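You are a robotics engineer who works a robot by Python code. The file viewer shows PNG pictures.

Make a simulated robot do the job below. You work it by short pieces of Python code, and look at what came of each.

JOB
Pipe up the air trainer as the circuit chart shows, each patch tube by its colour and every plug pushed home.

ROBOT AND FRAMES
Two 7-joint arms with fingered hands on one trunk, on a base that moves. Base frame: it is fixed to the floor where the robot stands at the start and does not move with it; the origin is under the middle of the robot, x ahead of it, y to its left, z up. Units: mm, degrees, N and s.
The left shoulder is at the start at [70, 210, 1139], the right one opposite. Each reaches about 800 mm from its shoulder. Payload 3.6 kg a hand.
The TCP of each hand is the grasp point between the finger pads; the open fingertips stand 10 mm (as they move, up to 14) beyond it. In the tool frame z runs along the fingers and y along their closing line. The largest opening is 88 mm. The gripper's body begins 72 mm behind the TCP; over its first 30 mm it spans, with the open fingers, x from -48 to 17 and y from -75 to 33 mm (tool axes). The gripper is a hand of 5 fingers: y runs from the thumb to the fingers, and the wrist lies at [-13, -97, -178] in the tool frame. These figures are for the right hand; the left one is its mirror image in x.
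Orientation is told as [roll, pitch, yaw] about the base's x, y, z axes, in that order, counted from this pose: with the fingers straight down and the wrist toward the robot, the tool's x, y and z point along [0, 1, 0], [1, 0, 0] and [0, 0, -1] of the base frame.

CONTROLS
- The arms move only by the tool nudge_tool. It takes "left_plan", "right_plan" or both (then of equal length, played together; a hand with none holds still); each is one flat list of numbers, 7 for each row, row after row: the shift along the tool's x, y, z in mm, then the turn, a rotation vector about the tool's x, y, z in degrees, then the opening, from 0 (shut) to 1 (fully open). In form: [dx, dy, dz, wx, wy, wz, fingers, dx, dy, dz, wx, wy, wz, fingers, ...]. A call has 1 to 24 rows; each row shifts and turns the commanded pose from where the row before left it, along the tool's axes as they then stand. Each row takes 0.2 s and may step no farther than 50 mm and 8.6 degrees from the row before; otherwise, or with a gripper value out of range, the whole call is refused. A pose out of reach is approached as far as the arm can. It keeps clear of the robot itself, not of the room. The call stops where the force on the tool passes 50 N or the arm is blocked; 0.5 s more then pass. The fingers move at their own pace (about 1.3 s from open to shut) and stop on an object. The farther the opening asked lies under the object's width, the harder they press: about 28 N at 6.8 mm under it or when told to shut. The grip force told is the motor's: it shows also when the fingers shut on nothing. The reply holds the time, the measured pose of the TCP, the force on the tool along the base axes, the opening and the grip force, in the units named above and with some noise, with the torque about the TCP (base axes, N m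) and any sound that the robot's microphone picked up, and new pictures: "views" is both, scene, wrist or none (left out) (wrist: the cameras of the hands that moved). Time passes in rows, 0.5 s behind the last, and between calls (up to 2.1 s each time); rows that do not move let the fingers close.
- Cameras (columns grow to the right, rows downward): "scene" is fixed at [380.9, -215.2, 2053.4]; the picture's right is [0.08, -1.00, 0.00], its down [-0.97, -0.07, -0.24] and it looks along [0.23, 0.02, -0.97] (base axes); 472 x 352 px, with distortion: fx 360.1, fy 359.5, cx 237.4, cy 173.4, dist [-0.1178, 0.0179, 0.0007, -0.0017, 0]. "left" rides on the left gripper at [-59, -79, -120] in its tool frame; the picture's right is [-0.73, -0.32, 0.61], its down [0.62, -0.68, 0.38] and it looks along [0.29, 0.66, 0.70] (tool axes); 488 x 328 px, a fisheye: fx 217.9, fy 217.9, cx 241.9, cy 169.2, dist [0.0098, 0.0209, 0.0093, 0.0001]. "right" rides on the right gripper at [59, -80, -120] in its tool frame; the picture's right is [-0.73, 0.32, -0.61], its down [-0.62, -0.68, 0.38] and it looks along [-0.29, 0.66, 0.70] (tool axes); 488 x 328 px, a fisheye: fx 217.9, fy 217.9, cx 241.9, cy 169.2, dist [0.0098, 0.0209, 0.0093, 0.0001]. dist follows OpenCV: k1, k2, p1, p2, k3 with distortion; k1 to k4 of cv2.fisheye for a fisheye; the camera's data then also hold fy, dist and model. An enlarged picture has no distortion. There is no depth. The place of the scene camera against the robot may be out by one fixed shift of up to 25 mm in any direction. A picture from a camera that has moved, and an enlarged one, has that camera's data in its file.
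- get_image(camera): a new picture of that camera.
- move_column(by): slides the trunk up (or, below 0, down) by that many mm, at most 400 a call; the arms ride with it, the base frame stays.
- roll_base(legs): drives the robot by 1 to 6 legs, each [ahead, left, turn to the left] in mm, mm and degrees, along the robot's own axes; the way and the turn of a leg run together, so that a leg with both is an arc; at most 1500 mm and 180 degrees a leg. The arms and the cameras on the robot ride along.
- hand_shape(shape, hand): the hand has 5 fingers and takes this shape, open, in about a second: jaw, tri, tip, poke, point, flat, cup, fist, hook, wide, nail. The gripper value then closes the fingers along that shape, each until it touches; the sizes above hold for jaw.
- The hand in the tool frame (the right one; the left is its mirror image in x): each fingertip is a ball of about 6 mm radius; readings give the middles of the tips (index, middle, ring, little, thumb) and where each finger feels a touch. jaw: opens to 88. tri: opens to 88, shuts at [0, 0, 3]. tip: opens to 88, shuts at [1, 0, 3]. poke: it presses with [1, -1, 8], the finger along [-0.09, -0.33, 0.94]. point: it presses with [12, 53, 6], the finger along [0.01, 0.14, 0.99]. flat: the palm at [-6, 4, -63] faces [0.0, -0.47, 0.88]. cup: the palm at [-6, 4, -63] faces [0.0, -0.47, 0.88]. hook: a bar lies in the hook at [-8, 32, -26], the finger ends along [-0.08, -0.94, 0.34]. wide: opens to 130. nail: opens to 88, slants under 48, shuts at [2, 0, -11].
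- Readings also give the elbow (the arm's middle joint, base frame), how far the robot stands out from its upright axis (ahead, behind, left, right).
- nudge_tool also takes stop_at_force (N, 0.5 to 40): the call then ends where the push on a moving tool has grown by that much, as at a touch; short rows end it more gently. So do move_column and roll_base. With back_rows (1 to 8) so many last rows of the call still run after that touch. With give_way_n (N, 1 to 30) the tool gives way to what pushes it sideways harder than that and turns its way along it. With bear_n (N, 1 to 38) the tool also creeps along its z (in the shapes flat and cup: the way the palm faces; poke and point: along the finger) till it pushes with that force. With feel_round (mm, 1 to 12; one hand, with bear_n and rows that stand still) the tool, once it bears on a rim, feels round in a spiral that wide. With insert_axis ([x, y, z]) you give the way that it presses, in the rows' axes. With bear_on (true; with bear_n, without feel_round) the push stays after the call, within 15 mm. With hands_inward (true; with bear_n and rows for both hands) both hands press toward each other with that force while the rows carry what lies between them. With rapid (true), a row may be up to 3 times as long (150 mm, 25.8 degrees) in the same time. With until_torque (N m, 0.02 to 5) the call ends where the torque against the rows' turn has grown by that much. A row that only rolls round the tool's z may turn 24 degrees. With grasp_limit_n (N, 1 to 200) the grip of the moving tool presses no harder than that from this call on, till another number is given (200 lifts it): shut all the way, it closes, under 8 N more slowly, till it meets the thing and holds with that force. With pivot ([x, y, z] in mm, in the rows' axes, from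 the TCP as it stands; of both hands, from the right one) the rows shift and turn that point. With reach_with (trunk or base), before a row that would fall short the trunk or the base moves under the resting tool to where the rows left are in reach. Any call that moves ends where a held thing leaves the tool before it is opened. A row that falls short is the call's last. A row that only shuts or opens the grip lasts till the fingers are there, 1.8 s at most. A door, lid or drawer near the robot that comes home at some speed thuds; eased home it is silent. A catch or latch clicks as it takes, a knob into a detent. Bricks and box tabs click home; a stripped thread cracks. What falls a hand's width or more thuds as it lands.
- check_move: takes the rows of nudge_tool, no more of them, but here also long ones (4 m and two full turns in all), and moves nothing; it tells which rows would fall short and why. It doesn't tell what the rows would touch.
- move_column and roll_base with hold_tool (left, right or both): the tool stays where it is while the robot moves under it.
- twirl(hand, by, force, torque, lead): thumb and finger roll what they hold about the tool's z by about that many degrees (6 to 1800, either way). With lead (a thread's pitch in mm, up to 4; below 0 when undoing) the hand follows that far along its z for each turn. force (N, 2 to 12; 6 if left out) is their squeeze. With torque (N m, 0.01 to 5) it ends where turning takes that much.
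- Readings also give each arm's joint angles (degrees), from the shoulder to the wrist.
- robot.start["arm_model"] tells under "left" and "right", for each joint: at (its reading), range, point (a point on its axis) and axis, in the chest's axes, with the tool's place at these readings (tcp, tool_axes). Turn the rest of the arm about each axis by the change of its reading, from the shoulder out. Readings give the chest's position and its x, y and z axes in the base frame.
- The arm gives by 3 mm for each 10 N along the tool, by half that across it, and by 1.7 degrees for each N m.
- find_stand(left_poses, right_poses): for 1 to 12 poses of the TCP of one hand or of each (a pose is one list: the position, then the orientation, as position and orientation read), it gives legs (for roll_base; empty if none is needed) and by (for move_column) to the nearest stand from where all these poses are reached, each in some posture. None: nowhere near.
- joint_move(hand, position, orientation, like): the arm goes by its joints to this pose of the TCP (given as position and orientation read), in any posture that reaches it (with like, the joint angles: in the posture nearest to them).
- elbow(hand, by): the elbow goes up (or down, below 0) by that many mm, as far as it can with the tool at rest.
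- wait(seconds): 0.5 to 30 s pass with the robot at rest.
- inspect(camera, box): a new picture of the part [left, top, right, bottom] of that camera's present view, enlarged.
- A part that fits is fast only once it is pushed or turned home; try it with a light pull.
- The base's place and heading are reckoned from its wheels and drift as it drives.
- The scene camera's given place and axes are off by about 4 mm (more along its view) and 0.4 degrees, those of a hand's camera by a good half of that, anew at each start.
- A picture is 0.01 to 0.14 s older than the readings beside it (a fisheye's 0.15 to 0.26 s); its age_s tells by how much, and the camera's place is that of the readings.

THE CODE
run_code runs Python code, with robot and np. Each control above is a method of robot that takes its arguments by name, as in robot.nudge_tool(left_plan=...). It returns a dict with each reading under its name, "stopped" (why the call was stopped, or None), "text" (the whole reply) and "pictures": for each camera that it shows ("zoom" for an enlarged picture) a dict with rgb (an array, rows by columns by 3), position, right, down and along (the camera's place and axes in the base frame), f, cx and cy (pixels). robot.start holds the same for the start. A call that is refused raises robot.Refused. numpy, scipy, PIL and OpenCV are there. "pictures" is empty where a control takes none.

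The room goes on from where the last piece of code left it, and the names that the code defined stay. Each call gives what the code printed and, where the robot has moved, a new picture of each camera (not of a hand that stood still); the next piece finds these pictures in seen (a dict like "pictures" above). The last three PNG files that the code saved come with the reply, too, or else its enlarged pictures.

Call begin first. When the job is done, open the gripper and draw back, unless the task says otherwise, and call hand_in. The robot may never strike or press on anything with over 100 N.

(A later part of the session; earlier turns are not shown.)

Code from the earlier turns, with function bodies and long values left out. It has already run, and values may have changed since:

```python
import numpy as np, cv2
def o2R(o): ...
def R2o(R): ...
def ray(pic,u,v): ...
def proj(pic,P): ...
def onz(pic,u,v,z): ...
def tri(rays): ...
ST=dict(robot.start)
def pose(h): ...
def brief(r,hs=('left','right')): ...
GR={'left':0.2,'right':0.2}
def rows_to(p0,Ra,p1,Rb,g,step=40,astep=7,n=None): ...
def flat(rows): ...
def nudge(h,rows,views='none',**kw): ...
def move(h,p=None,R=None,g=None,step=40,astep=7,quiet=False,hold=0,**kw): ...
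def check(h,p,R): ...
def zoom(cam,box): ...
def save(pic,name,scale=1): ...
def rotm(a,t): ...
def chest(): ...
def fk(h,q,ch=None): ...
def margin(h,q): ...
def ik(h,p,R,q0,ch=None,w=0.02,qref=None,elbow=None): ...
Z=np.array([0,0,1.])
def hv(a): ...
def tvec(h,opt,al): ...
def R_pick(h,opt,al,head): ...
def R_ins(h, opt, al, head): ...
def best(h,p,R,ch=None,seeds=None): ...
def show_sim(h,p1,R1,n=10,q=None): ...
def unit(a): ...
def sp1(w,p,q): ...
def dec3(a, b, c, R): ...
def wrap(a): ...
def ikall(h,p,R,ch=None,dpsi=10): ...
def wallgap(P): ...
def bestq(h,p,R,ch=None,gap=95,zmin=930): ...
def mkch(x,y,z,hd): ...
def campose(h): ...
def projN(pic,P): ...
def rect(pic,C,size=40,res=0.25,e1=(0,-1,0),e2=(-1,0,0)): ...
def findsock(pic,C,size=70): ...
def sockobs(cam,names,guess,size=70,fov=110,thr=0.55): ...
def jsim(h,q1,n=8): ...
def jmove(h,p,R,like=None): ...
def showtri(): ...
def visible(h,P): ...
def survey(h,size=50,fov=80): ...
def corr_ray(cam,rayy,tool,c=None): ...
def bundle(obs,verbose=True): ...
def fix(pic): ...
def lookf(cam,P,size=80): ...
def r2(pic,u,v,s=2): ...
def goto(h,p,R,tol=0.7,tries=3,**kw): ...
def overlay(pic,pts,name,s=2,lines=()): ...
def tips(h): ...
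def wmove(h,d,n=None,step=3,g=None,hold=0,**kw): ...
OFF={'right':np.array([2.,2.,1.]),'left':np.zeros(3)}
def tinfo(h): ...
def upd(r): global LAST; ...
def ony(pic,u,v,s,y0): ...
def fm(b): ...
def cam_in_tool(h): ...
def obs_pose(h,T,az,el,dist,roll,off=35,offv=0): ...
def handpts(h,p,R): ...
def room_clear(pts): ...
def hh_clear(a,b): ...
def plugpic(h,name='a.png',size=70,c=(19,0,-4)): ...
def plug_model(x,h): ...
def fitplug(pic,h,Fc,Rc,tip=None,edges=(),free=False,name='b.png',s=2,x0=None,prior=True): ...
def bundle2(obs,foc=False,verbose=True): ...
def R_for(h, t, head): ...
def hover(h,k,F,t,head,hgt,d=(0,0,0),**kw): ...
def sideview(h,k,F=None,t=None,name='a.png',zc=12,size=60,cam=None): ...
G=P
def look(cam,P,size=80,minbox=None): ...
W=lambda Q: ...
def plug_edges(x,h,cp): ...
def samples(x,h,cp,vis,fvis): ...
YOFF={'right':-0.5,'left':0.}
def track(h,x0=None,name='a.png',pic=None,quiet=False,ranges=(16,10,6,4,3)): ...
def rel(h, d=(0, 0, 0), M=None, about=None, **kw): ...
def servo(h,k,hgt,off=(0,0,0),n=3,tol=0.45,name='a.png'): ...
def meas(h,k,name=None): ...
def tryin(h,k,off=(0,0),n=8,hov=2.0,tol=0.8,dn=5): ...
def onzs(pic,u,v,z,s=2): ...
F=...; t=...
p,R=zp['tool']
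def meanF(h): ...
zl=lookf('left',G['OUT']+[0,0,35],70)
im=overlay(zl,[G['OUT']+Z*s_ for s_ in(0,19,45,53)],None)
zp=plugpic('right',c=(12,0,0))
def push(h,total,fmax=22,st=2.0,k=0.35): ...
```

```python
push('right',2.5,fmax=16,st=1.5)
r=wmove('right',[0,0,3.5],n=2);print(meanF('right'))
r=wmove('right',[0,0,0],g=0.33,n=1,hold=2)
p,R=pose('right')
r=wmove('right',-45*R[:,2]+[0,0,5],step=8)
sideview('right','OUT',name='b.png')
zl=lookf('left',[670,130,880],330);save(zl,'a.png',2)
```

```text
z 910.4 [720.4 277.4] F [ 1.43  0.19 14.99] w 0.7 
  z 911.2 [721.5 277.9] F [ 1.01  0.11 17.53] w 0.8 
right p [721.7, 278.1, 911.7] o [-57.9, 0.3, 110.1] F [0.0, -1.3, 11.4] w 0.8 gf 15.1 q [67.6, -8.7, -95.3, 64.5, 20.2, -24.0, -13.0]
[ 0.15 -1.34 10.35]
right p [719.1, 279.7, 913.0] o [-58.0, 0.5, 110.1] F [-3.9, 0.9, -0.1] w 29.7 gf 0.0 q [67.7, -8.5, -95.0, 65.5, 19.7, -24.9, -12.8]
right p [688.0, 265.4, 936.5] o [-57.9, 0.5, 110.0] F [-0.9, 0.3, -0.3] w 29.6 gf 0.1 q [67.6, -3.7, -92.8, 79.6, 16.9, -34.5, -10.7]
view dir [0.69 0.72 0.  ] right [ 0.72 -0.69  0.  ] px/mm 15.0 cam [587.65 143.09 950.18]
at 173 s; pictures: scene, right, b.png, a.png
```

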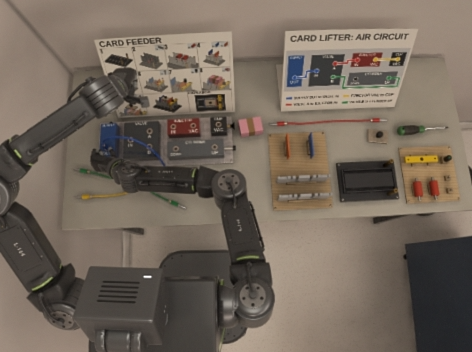

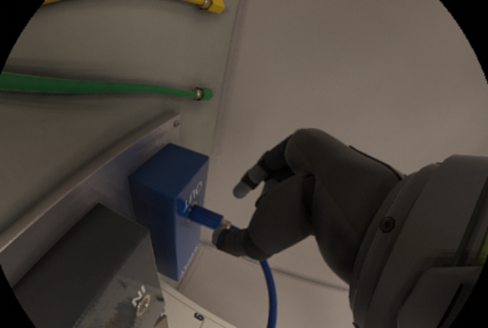

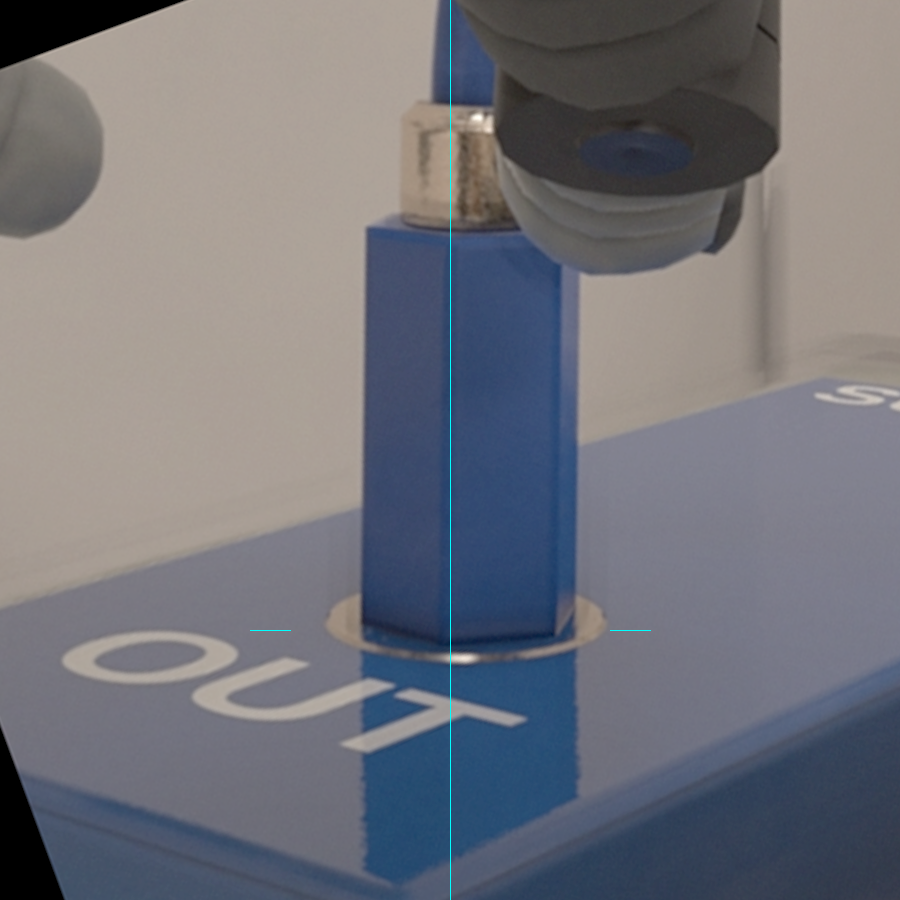

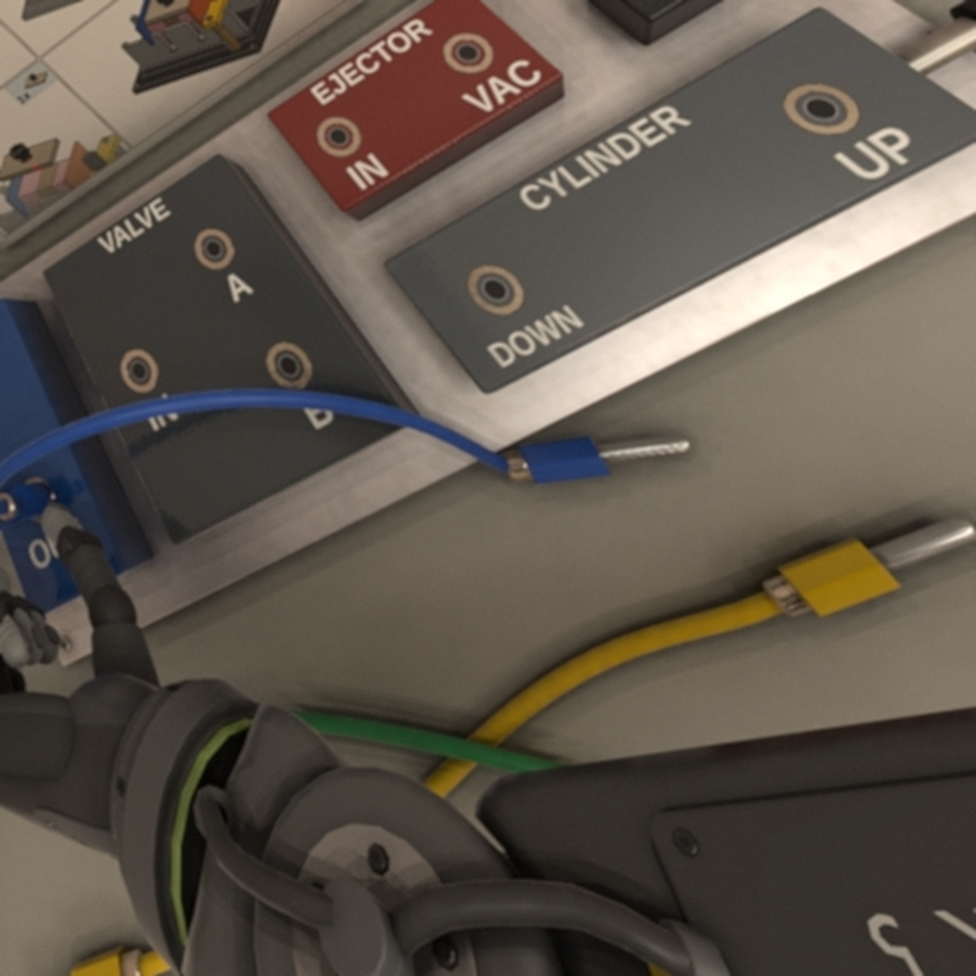

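```python
move('right',[620,215,1000],R_ins('right','C',58,200),step=20)
move('right',[600,40,1020],R_ins('right','C',50,215),step=25);print(ST['right_elbow'])
move('right',[640,-70,990],R_pick('right','C',70,115),step=25,astep=6);print(ST['right_elbow'])
upd(robot.wait(seconds=0.5))
za=lookf('right',[660,55,862],130);save(za,'a.png',2)
def topview(cam,C,size,res,name=None,grid=20,pic=None,gam=0.7):
    C=np.array(C,float);sz=np.array([size,size] if np.isscalar(size) else size)
    pic=lookf(cam,C,max(sz)*1.15) if pic is None else pic
    im,P=rect(pic,C,sz,res);im=(255*(im/255.)**gam).astype(np.uint8).copy();H,W=im.shape[:2]
    for y in np.arange(np.ceil((C[1]-sz[0]/2)/grid)*grid,C[1]+sz[0]/2,grid):
        u=int(round((C[1]-y)/res+(W-1)/2));cv2.line(im,(u,0),(u,8),(255,255,0),1);cv2.putText(im,'%d'%y,(u-12,22),0,0.4,(255,255,0),1)
    for x in np.arange(np.ceil((C[0]-sz[1]/2)/grid)*grid,C[0]+sz[1]/2,grid):
        v=int(round((C[0]-x)/res+(H-1)/2));cv2.line(im,(0,v),(8,v),(255,255,0),1);cv2.putText(im,'%d'%x,(10,v+4),0,0.4,(255,255,0),1)
    if name: save(im,name)
    return im
topview('scene',[620,150,857],(560,360),0.5,'b.png',50)
topview('left',[610,50,857],(240,200),0.25,'c.png',20);
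```

```text
right p [617.8, 214.3, 999.4] o [-58.1, 0.1, 109.5] F [0.2, 0.0, -0.9] w 29.6 gf 0.0 q [69.5, 5.3, -89.2, 107.8, 16.1, -53.9, -6.9]
   err [-2.2 -0.7 -0.6] ang 0.52
right p [600.3, 40.0, 1019.3] o [-50.4, -0.3, 125.2] F [-0.2, 0.0, -0.9] w 29.6 gf 0.1 q [87.7, 42.7, -99.2, 131.5, 51.2, -27.8, -28.0]
   err [ 0.3  0.  -0.7] ang 0.54
[549.3, -402.7, 1182.1]
right p [640.9, -70.7, 991.0] o [19.8, 0.1, 25.3] F [-0.2, 0.0, 0.4] w 29.6 gf 0.0 q [65.6, 54.0, -71.4, 129.6, 57.0, -61.9, 63.7]
   err [ 0.9 -0.7  1. ] ang 0.37
[494.8, -453.5, 1122.8]
at 182 s; pictures: scene, right, a.png, b.png, c.png
```

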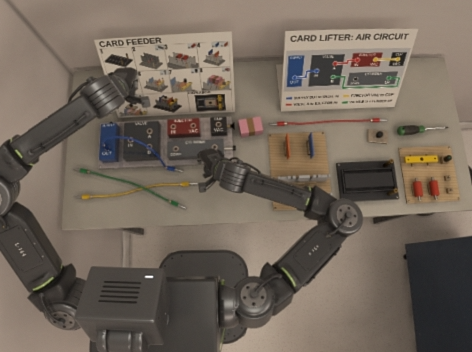

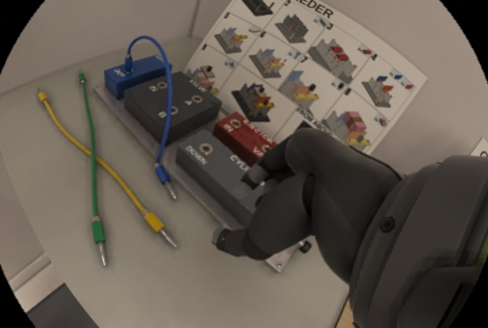

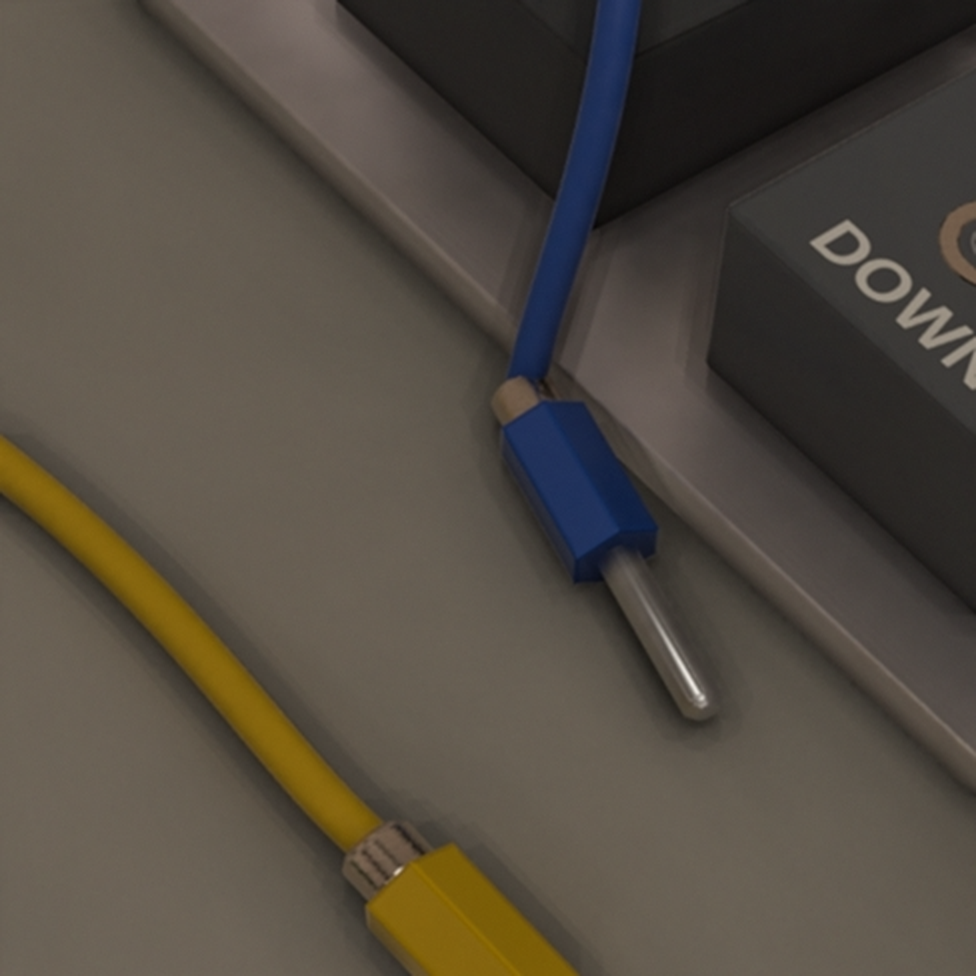

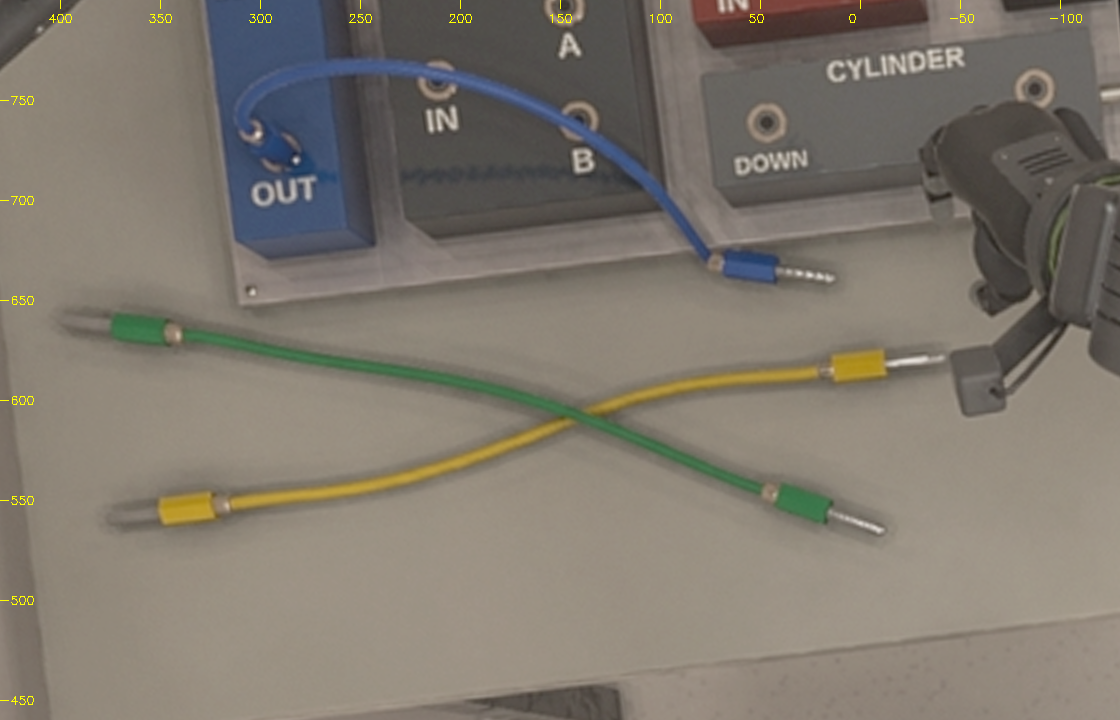

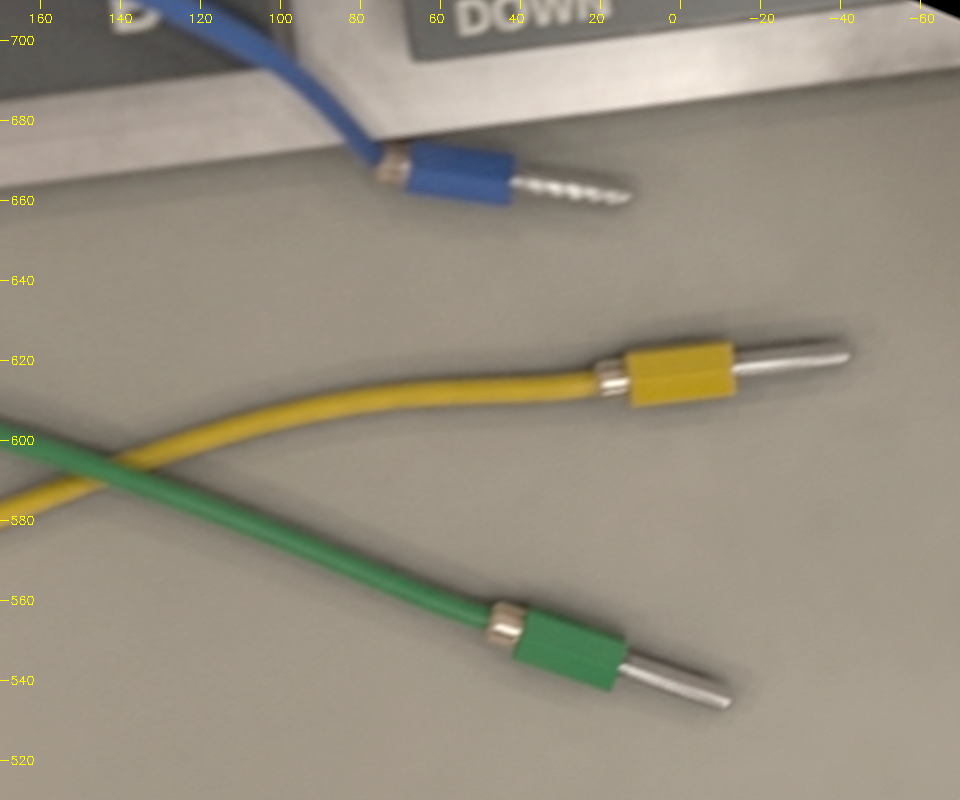

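```python
OFF['right']=np.array([1,0.3,2.])
NC=np.array([2.3,-0.8,-10.7])+OFF['right']
def nailpose(cen,hd,al): R=R_pick('right','C',al,hd);return np.array(cen,float)-R@NC,R
for c,hd in[([547,27,857],72),([547,27,857],85),([525,-60,880],90),([545,-180,880],110),([620,-250,860],135),([617,0,857],96),([640,-190,860],96),([590,145,857],110)]:
    print(c,hd,[(al,(lambda b:None if b is None else (int(b[0]),b[2].round(0)))(bestq('right',*nailpose(c,hd,al)))) for al in(90,78)])
```

```text
[547, 27, 857] 72 [(90, (4, array([ 562., -118., 1245.]))), (78, (6, array([ 555., -111., 1260.])))]
[547, 27, 857] 85 [(90, (6, array([ 569., -135., 1244.]))), (78, (6, array([ 580., -165., 1232.])))]
[525, -60, 880] 90 [(90, (3, array([ 571., -175., 1284.]))), (78, (1, array([ 588., -252., 1243.])))]
[545, -180, 880] 110 [(90, None), (78, (0, array([ 422., -517., 1174.])))]
[620, -250, 860] 135 [(90, (21, array([ 394., -528., 1161.]))), (78, (28, array([ 391., -528., 1152.])))]
[617, 0, 857] 96 [(90, (11, array([ 591., -237., 1217.]))), (78, (15, array([ 586., -300., 1177.])))]
[640, -190, 860] 96 [(90, (15, array([ 486., -472., 1158.]))), (78, (16, array([ 457., -494., 1155.])))]
[590, 145, 857] 110 [(90, (13, array([ 574., -138., 1186.]))), (78, (20, array([ 583., -172., 1178.])))]
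at 182 s; pictures: none, as the robot has not moved
```

```python
L=[([547,27,857],72),([547,27,857],85),([540,-60,865],95),([560,-180,865],115),([620,-250,860],135),([617,0,857],96),([640,-190,860],96),([590,145,857],110),([540,70,857],110),([620,80,857],215),([867,-320,857],97)]
for cz in(1250,1300,1350):
    ch=(np.r_[chest()[0][:2],cz],chest()[1])
    print(cz,[fm(bestq('right',*nailpose(c,hd,80),ch)) for c,hd in L],[fm(bestq('right',G[k]+[0,0,z_],R_ins('right','C',al,hd),ch)) for k in('IN','A','VAC','CUP') for z_,al,hd in[(35,82,180),(10,58,195)]])
```

```text
1250 [' 4', ' 9', '11', '13', '33', '14', '23', '19', '14', '22', '51'] ['20', '26', '30', '35', '52', '56', '53', '60']
1300 ['10', '13', '18', '22', '41', '17', '31', '22', '18', '19', '37'] ['16', '22', '26', '31', '49', '52', '58', '61']
1350 ['14', '19', '27', '32', '51', '24', '40', '24', '25', '--', '--'] [' 9', '17', '20', '26', '44', '47', '53', '56']
at 182 s; pictures: none, as the robot has not moved
```

```python
r=upd(robot.move_column(by=90));brief(r)
r=upd(robot.hand_shape(shape='nail',hand='right'));GR['right']=0.3
def above(cen,hd,al,hgt=32,name='a.png'):
    p,R=nailpose(cen,hd,al)
    goto('right',p+[0,0,hgt],R,tries=2,tol=1.5,step=18,astep=6)
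    upd(robot.wait(seconds=0.5))
    z=lookf('right',cen,100)
    e1=-hv(hd);e2=-hv(hd-90)
    im,P=rect(z,cen,(100,60),0.1,e1=e1,e2=e2);im=(255*(im/255.)**0.7).astype(np.uint8).copy()
    cv2.drawMarker(im,(500,300),(255,0,255),cv2.MARKER_CROSS,30,1)
    for s_ in(-130,130): cv2.line(im,(500+s_,200),(500+s_,230),(0,255,255),1);cv2.line(im,(500+s_,370),(500+s_,400),(0,255,255),1)
    for s_ in(-450,430): cv2.line(im,(500+s_,300),(520+s_,300),(0,255,255),1)
    save(im,name);return z
cg=np.array([547.5,27.5,858.])
move('right',[600,0,980],R_pick('right','C',82,90),step=20);print(ST['right_elbow'])
z=above(cg,76,82)
```

```text
left p [771.3, 91.7, 1303.5] o [-0.2, 0.0, 5.8] F [0.7, 0.1, 0.7] w 17.5 gf 0.1 q [129.7, 24.1, -111.3, 85.8, 94.0, -69.8, 60.5]
right p [640.9, -71.6, 1078.5] o [19.7, 0.2, 25.3] F [0.1, 0.5, -0.3] w 29.6 gf 0.0 q [66.4, 54.1, -72.4, 129.6, 57.0, -61.5, 63.9]
right p [600.2, 3.9, 981.3] o [8.3, 0.2, -0.3] F [-0.5, 0.2, 1.2] w 26.9 gf 0.1 q [91.4, 19.1, -117.5, 125.9, 37.6, -81.0, 128.8]
   err [0.2 3.9 1.3] ang 0.47
[589.0, -288.4, 1277.1]
right p [546.0, 24.1, 880.4] o [8.0, -0.1, -13.9] F [0.1, -0.2, -0.1] w 27.0 gf 0.1 q [88.6, -7.3, -136.7, 114.0, 41.8, -81.1, 163.9]
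   err [-1.49 -1.28 -0.53] elbow [579.4, -155.2, 1258.1] gap 628
at 191 s; pictures: scene, right, left, a.png
```

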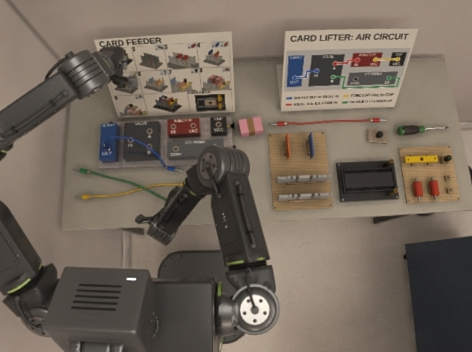

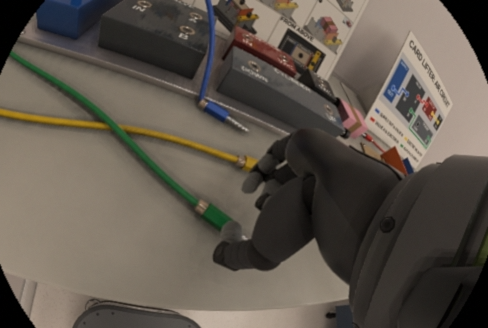

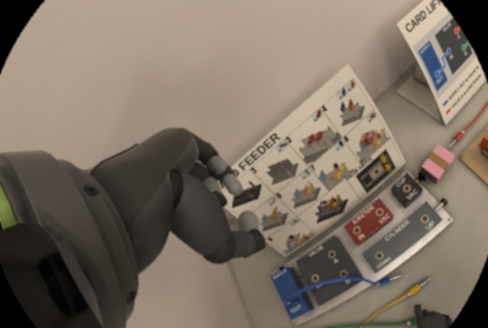

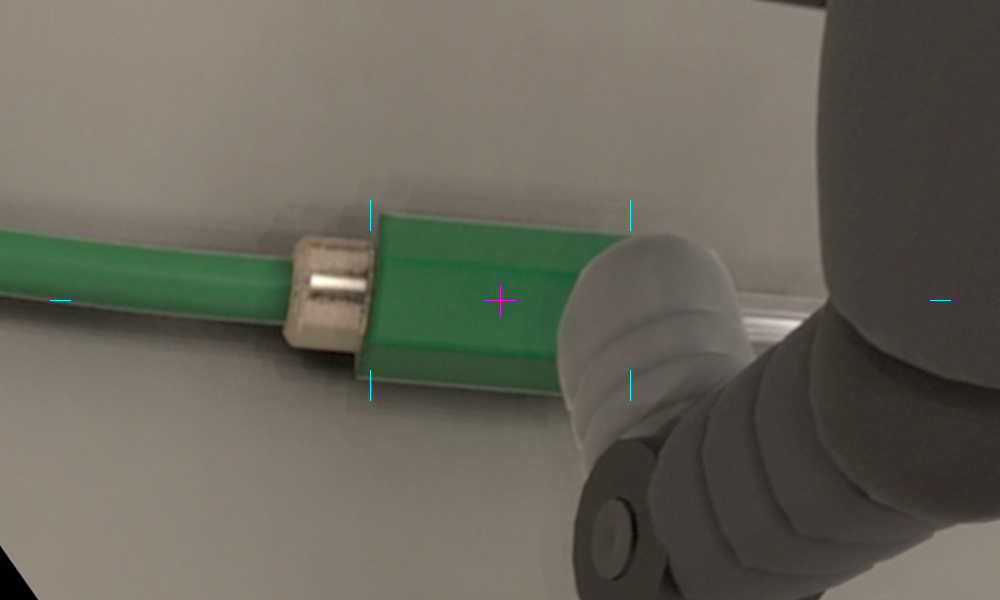

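```python
def grab(cen,hd,al,f=6,lift=16,name='a.png',fast=14):
    p,R=nailpose(cen,hd,al)
    goto('right',p+[0,0,fast],R,tries=2,tol=1.0,step=8)
    p1,_=pose('right');d=p-p1;d[2]=0
    n=int(fast+7)
    rows=[list(R.T@(d/3+[0,0,-1.3]))+[0,0,0,GR['right']]]*3+[list(R.T@[0,0,-1.3])+[0,0,0,GR['right']]]*(int(n/1.3)-3)
    r=nudge('right',rows,stop_at_force=3);brief(r,('right',));tinfo('right');print('   vs plan',pose('right')[0]-p)
    if not r['stopped'] or pose('right')[0][2]-p[2]>3: print('   no table touch where expected');plugpic('right',name,90,(8,0,-8));return False
    r=wmove('right',[0,0,0],g=0.0,n=1,hold=3,grasp_limit_n=f,bear_n=3);tinfo('right')
    r=wmove('right',[0,0,lift],step=8);tinfo('right')
    plugpic('right',name,90,(8,0,-8));return True
grab(cg+[-0.5,0,0],76,82)
```

```text
right p [548.1, 26.5, 862.7] o [8.0, -0.1, -13.9] F [-0.6, -0.7, 0.9] w 27.0 gf 0.1 q [86.0, -7.1, -137.1, 111.4, 40.2, -80.9, 162.9]
   err [ 1.11  1.12 -0.23] elbow [578.5, -151.7, 1235.2] gap 624
right p [547.7, 24.4, 845.7] o [8.0, -0.1, -13.9] F [-0.4, 0.8, 2.2] w 25.8 gf 0.0 q [81.9, -6.7, -138.3, 108.4, 37.2, -80.9, 162.4]
STOPPED stopped in row 16 (right hand): the force on the tool changed by as much as was asked; the commanded pose now lies on the row's line, as far along as the tool got
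   touch [[1.9, 15.6, -4.3], None, None, None, [-2.3, -14.1, -4.3]] tips [[1.4, 18.4, -10.4], [1.0, -20.1, -11.8]]
   vs plan [ 0.71 -0.98 -3.23]
right p [547.2, 24.5, 843.7] o [8.0, -0.1, -13.9] F [0.0, -0.6, 1.5] w 11.3 gf 5.9 q [81.7, -6.7, -138.3, 108.1, 37.1, -80.8, 162.3]
   touch [[2.4, 6.6, -12.3], None, None, None, [0.6, -8.0, -10.0]] tips [[3.4, 9.7, -10.5], [2.7, -13.9, -12.0]]
right p [545.6, 25.2, 860.2] o [8.0, -0.1, -13.9] F [0.3, -0.3, -0.3] w 8.6 gf 6.2 q [83.9, -6.6, -137.3, 110.3, 38.7, -81.4, 162.4]
   touch [[3.8, 4.6, -12.3], None, None, None, [3.0, -8.4, -10.5]] tips [[3.2, 9.3, -9.9], [2.7, -13.9, -12.0]]
at 199 s; pictures: scene, right, a.png
```

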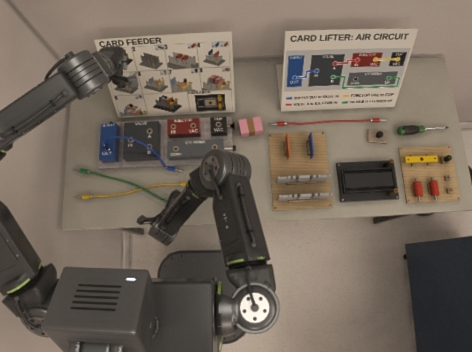

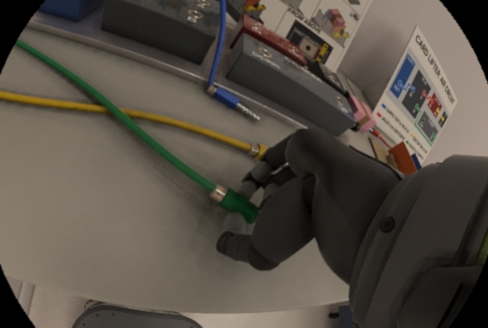

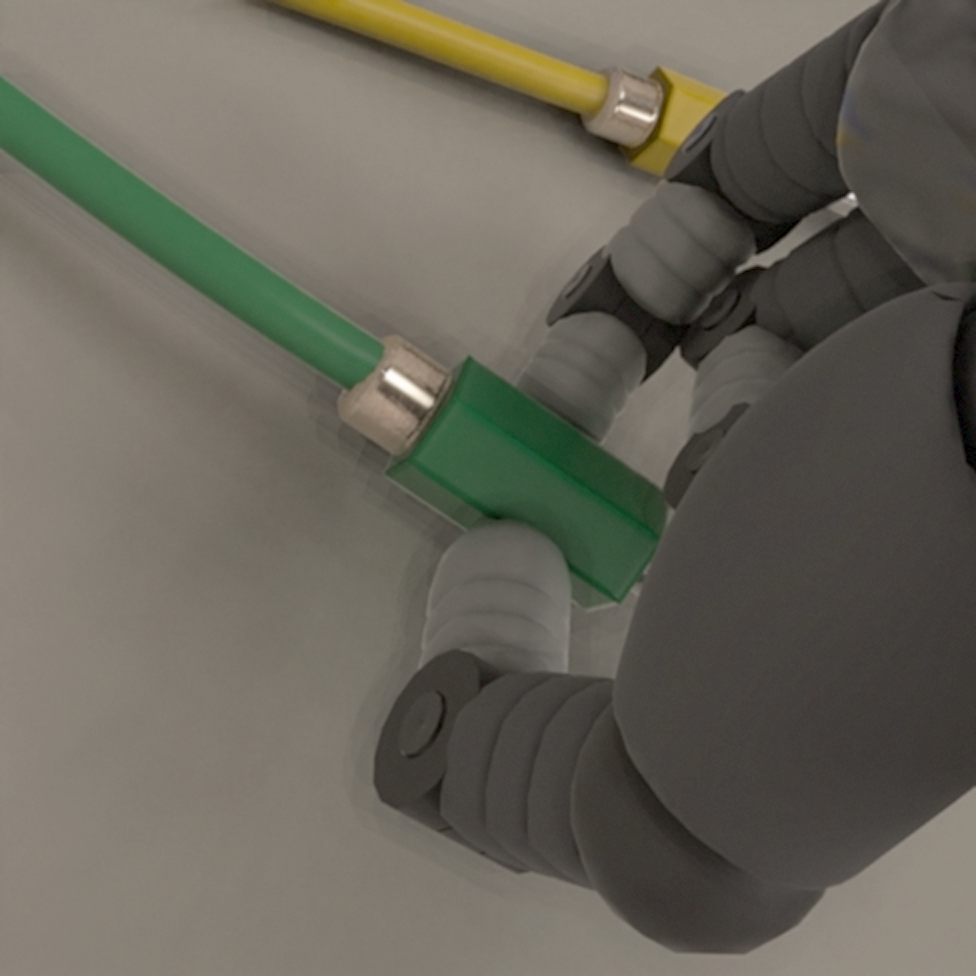

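```python
topview('scene',[720,-330,857],(560,480),0.5,'b.png',50)
move('right',[532,-60,872],R_pick('right','C',82,92),step=12,astep=4);tinfo('right');print(ST['right_elbow'])
move('right',[545,-150,872],R_pick('right','C',82,112),step=12,astep=4);tinfo('right');print(ST['right_elbow'])
topview('scene',[620,100,857],(600,360),0.5,'a.png',50);
```

```text
right p [533.5, -60.1, 872.3] o [7.8, 0.1, 1.7] F [-1.1, 0.5, -0.3] w 8.6 gf 6.1 q [85.2, 13.1, -143.6, 127.9, 15.5, -79.9, 151.6]
   err [ 1.5 -0.1  0.3] ang 0.37
   touch [[2.9, 4.9, -12.5], None, None, None, [1.5, -8.9, -10.1]] tips [[2.7, 8.5, -10.1], [2.7, -13.9, -12.0]]
[586.1, -266.2, 1238.6]
right p [543.7, -151.6, 872.5] o [8.0, -0.2, 22.1] F [-0.6, 0.6, 0.1] w 8.5 gf 5.8 q [85.6, 47.0, -146.4, 131.7, -8.1, -54.3, 120.4]
   err [-1.3 -1.6  0.5] ang 0.22
   touch [[4.1, 6.0, -10.4], None, None, None, [3.0, -9.4, -10.1]] tips [[2.7, 8.5, -10.1], [3.0, -15.2, -11.5]]
[520.6, -432.6, 1241.7]
at 203 s; pictures: scene, right, b.png, a.png
```

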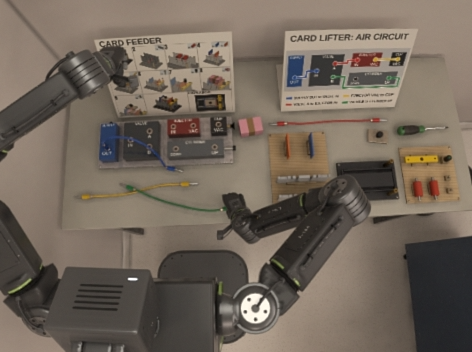

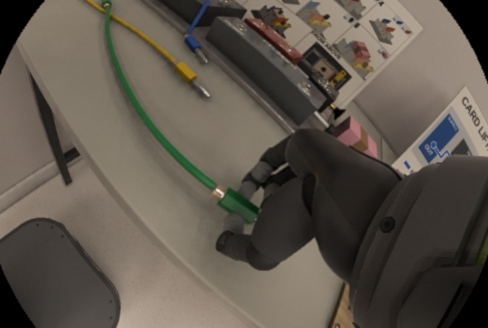

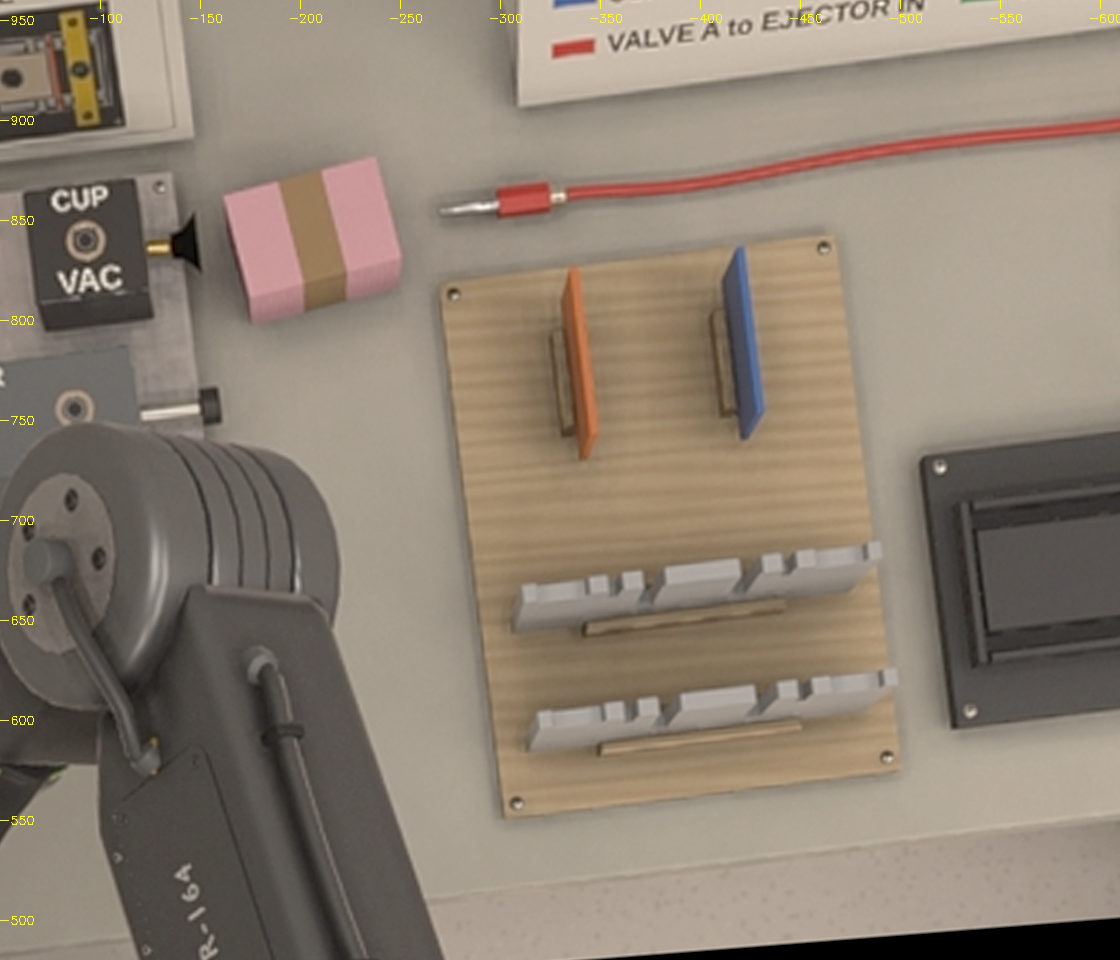

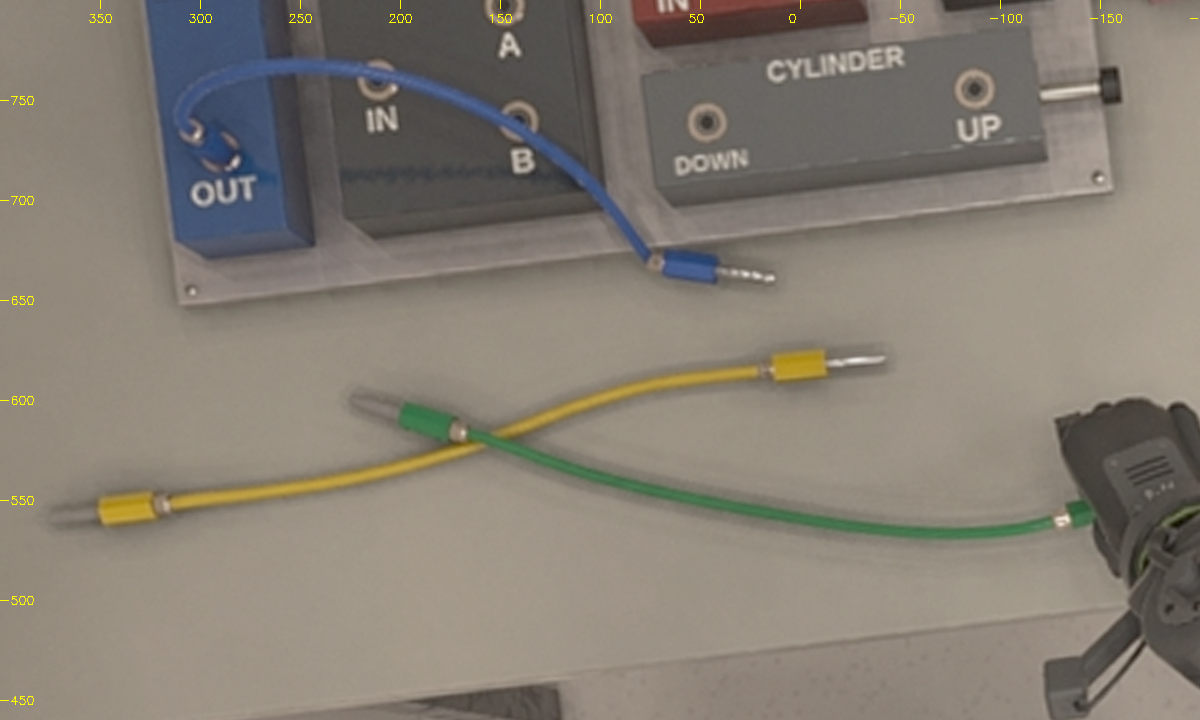

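```python
move('right',[580,-215,885],R_pick('right','C',82,130),step=12,astep=4);tinfo('right');print(ST['right_elbow'])
move('right',[640,-232,885],R_pick('right','C',84,155),step=12,astep=4);tinfo('right');print(ST['right_elbow'])
topview('scene',[620,30,857],(640,360),0.5,'a.png',50);
```

```text
right p [579.2, -213.6, 884.4] o [8.4, 0.1, 39.8] F [-0.5, 1.1, -0.2] w 7.3 gf 5.8 q [95.3, 63.8, -147.7, 123.1, 1.4, -19.9, 88.7]
   err [-0.8  1.4 -0.6] ang 0.46
   touch [[3.3, 5.0, -10.8], None, None, None, [2.2, -8.5, -10.0]] tips [[3.2, 9.2, -9.4], [3.1, -12.6, -10.9]]
[462.4, -494.3, 1272.3]
right p [640.9, -231.3, 885.3] o [5.9, 0.1, 65.2] F [0.2, -0.6, -0.7] w 7.2 gf 5.7 q [59.0, 67.2, -93.3, 103.3, 99.0, -31.3, -37.2]
   err [0.9 0.7 0.3] ang 0.25
   touch [[3.4, 5.1, -12.0], None, None, None, [1.8, -7.8, -9.8]] tips [[3.3, 7.3, -9.5], [3.1, -12.6, -10.9]]
[434.1, -498.0, 1206.8]
at 209 s; pictures: scene, right, a.png
```

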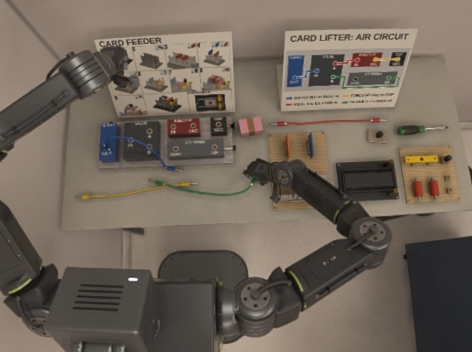

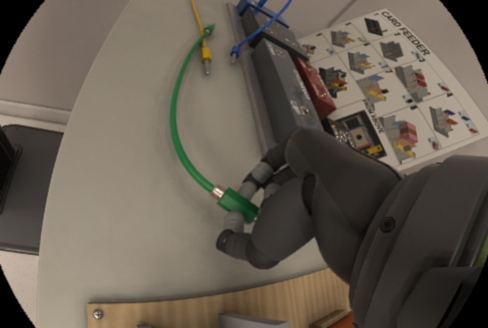

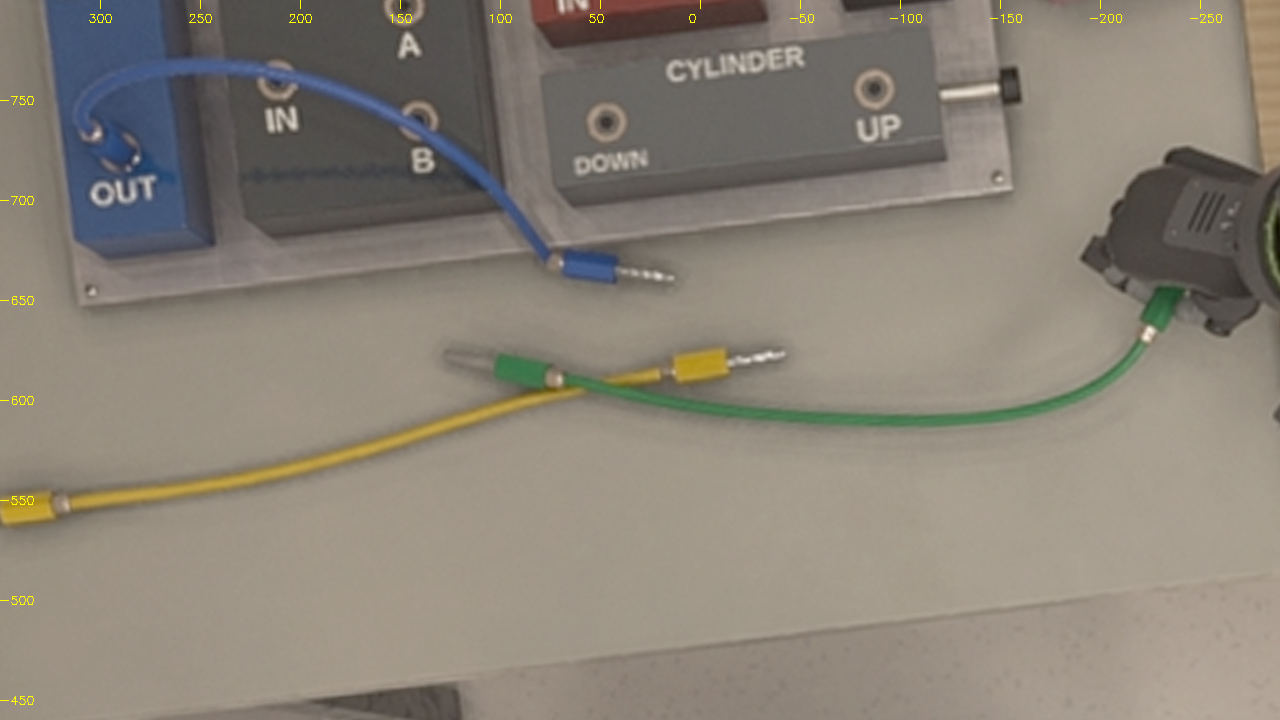

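```python
def setdown(up=50,g=0.3):
    p,R=pose('right')
    if p[2]>858: wmove('right',[0,0,856-p[2]],step=6)
    wmove('right',[0,0,-13],step=1.5,stop_at_force=2)
    wmove('right',[0,0,0.5],g=g,n=1,hold=2)
    wmove('right',[0,0,up],step=10)
setdown(70)
move('right',[630,-80,960],R_pick('right','C',82,115),step=20);print(ST['right_elbow'])
cg=np.array([615,90,857.]);GR['right']=0.28
move('right',[615,70,950],R_pick('right','C',82,85),step=20);print(ST['right_elbow'])
z=above(cg,82,82)
```

```text
right p [641.1, -230.4, 856.0] o [5.9, 0.1, 65.2] F [0.5, 1.0, 0.8] w 7.2 gf 5.7 q [55.5, 64.3, -93.2, 98.9, 100.5, -28.9, -41.0]
right p [642.3, -230.2, 846.1] o [5.9, 0.1, 65.2] F [-0.9, -1.7, 0.7] w 7.7 gf 6.0 q [54.0, 63.3, -92.8, 97.2, 101.2, -28.1, -42.7]
STOPPED stopped in row 9 (right hand): the force on the tool changed by as much as was asked; the commanded pose now lies on the row's line, as far along as the tool got
right p [642.0, -232.7, 846.2] o [5.7, 0.2, 65.2] F [0.1, -1.1, 0.1] w 26.7 gf 0.1 q [54.0, 63.4, -92.8, 97.2, 101.4, -28.1, -42.9]
right p [642.3, -231.9, 916.3] o [5.7, 0.2, 65.2] F [-0.3, -0.4, -0.3] w 26.7 gf 0.1 q [60.4, 69.6, -90.1, 107.3, 97.3, -35.3, -33.3]
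right p [627.9, -78.9, 961.2] o [8.0, 0.1, 24.8] F [-0.8, -0.2, 0.2] w 26.7 gf 0.0 q [54.5, 49.6, -81.6, 126.9, 30.6, -63.7, 67.3]
   err [-2.1  1.1  1.2] ang 0.22
[486.8, -441.2, 1156.3]
right p [615.6, 69.5, 950.2] o [8.0, 0.0, -4.8] F [-0.7, -0.1, 0.6] w 25.9 gf 0.0 q [85.5, 5.6, -115.9, 108.3, 40.1, -81.4, 130.3]
   err [ 0.6 -0.5  0.2] ang 0.2
[587.6, -214.0, 1247.2]
right p [614.8, 88.8, 880.6] o [8.1, 0.2, -8.1] F [0.3, 0.8, 1.0] w 25.9 gf 0.0 q [78.4, -1.9, -122.5, 95.6, 36.6, -77.1, 136.1]
   err [-0.41  0.91  0.67] elbow [576.3, -176.4, 1207.9] gap 649
at 225 s; pictures: scene, right, a.png
```

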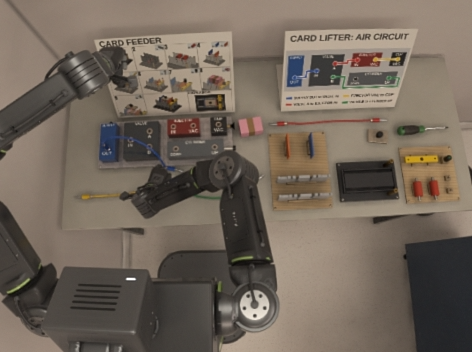

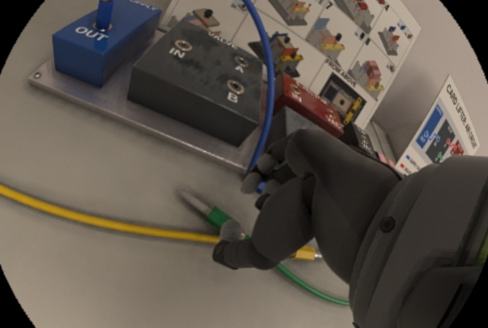

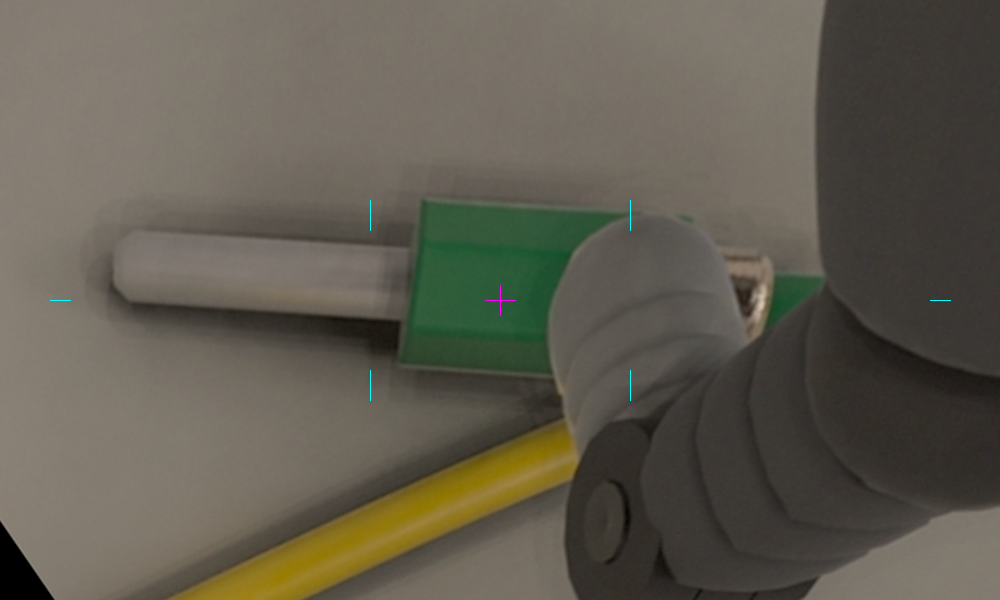

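```python
hd=79;c0=cg+1.3*hv(hd-90)-2.5*hv(hd)
p,R=nailpose(c0+26*hv(hd)+3*hv(hd-90),hd,82)
goto('right',p+[0,0,14],R,tries=2,tol=1,step=8)
r=wmove('right',[0,0,-15],step=1.5,stop_at_force=3);tinfo('right');print(pose('right')[0]-p)
r=wmove('right',-4*hv(hd-90),step=2,stop_at_force=4)
r=wmove('right',-26*hv(hd),step=3,stop_at_force=4);tinfo('right')
plugpic('right','a.png',90,(8,0,-8));
```

```text
right p [624.1, 111.1, 862.2] o [7.9, 0.0, -10.7] F [0.0, -0.6, 0.4] w 25.9 gf 0.0 q [68.9, -3.6, -115.1, 85.9, 31.8, -80.1, 129.1]
   err [0.3  0.97 0.27] elbow [557.1, -169.1, 1160.5] gap 639
right p [621.4, 111.0, 848.1] o [7.8, -0.1, -10.9] F [-0.5, 1.2, 2.4] w 25.8 gf 0.1 q [63.6, -2.5, -111.6, 83.7, 26.7, -80.9, 125.6]
   touch None tips [[2.4, 18.2, -10.1], [2.2, -19.8, -11.0]]
[-2.4   0.87  0.17]
right p [618.1, 111.7, 846.5] o [7.8, 0.0, -10.9] F [1.7, 1.0, 2.0] w 24.6 gf 0.0 q [64.2, -2.9, -112.5, 84.2, 27.4, -81.1, 126.8]
right p [612.6, 85.0, 846.8] o [7.8, 0.0, -10.9] F [-0.9, 1.1, 3.3] w 25.1 gf 0.1 q [67.0, 0.5, -116.0, 90.4, 28.1, -81.1, 130.8]
   touch None tips [[2.4, 18.2, -10.1], [1.8, -18.5, -11.7]]
at 232 s; pictures: scene, right, a.png
```

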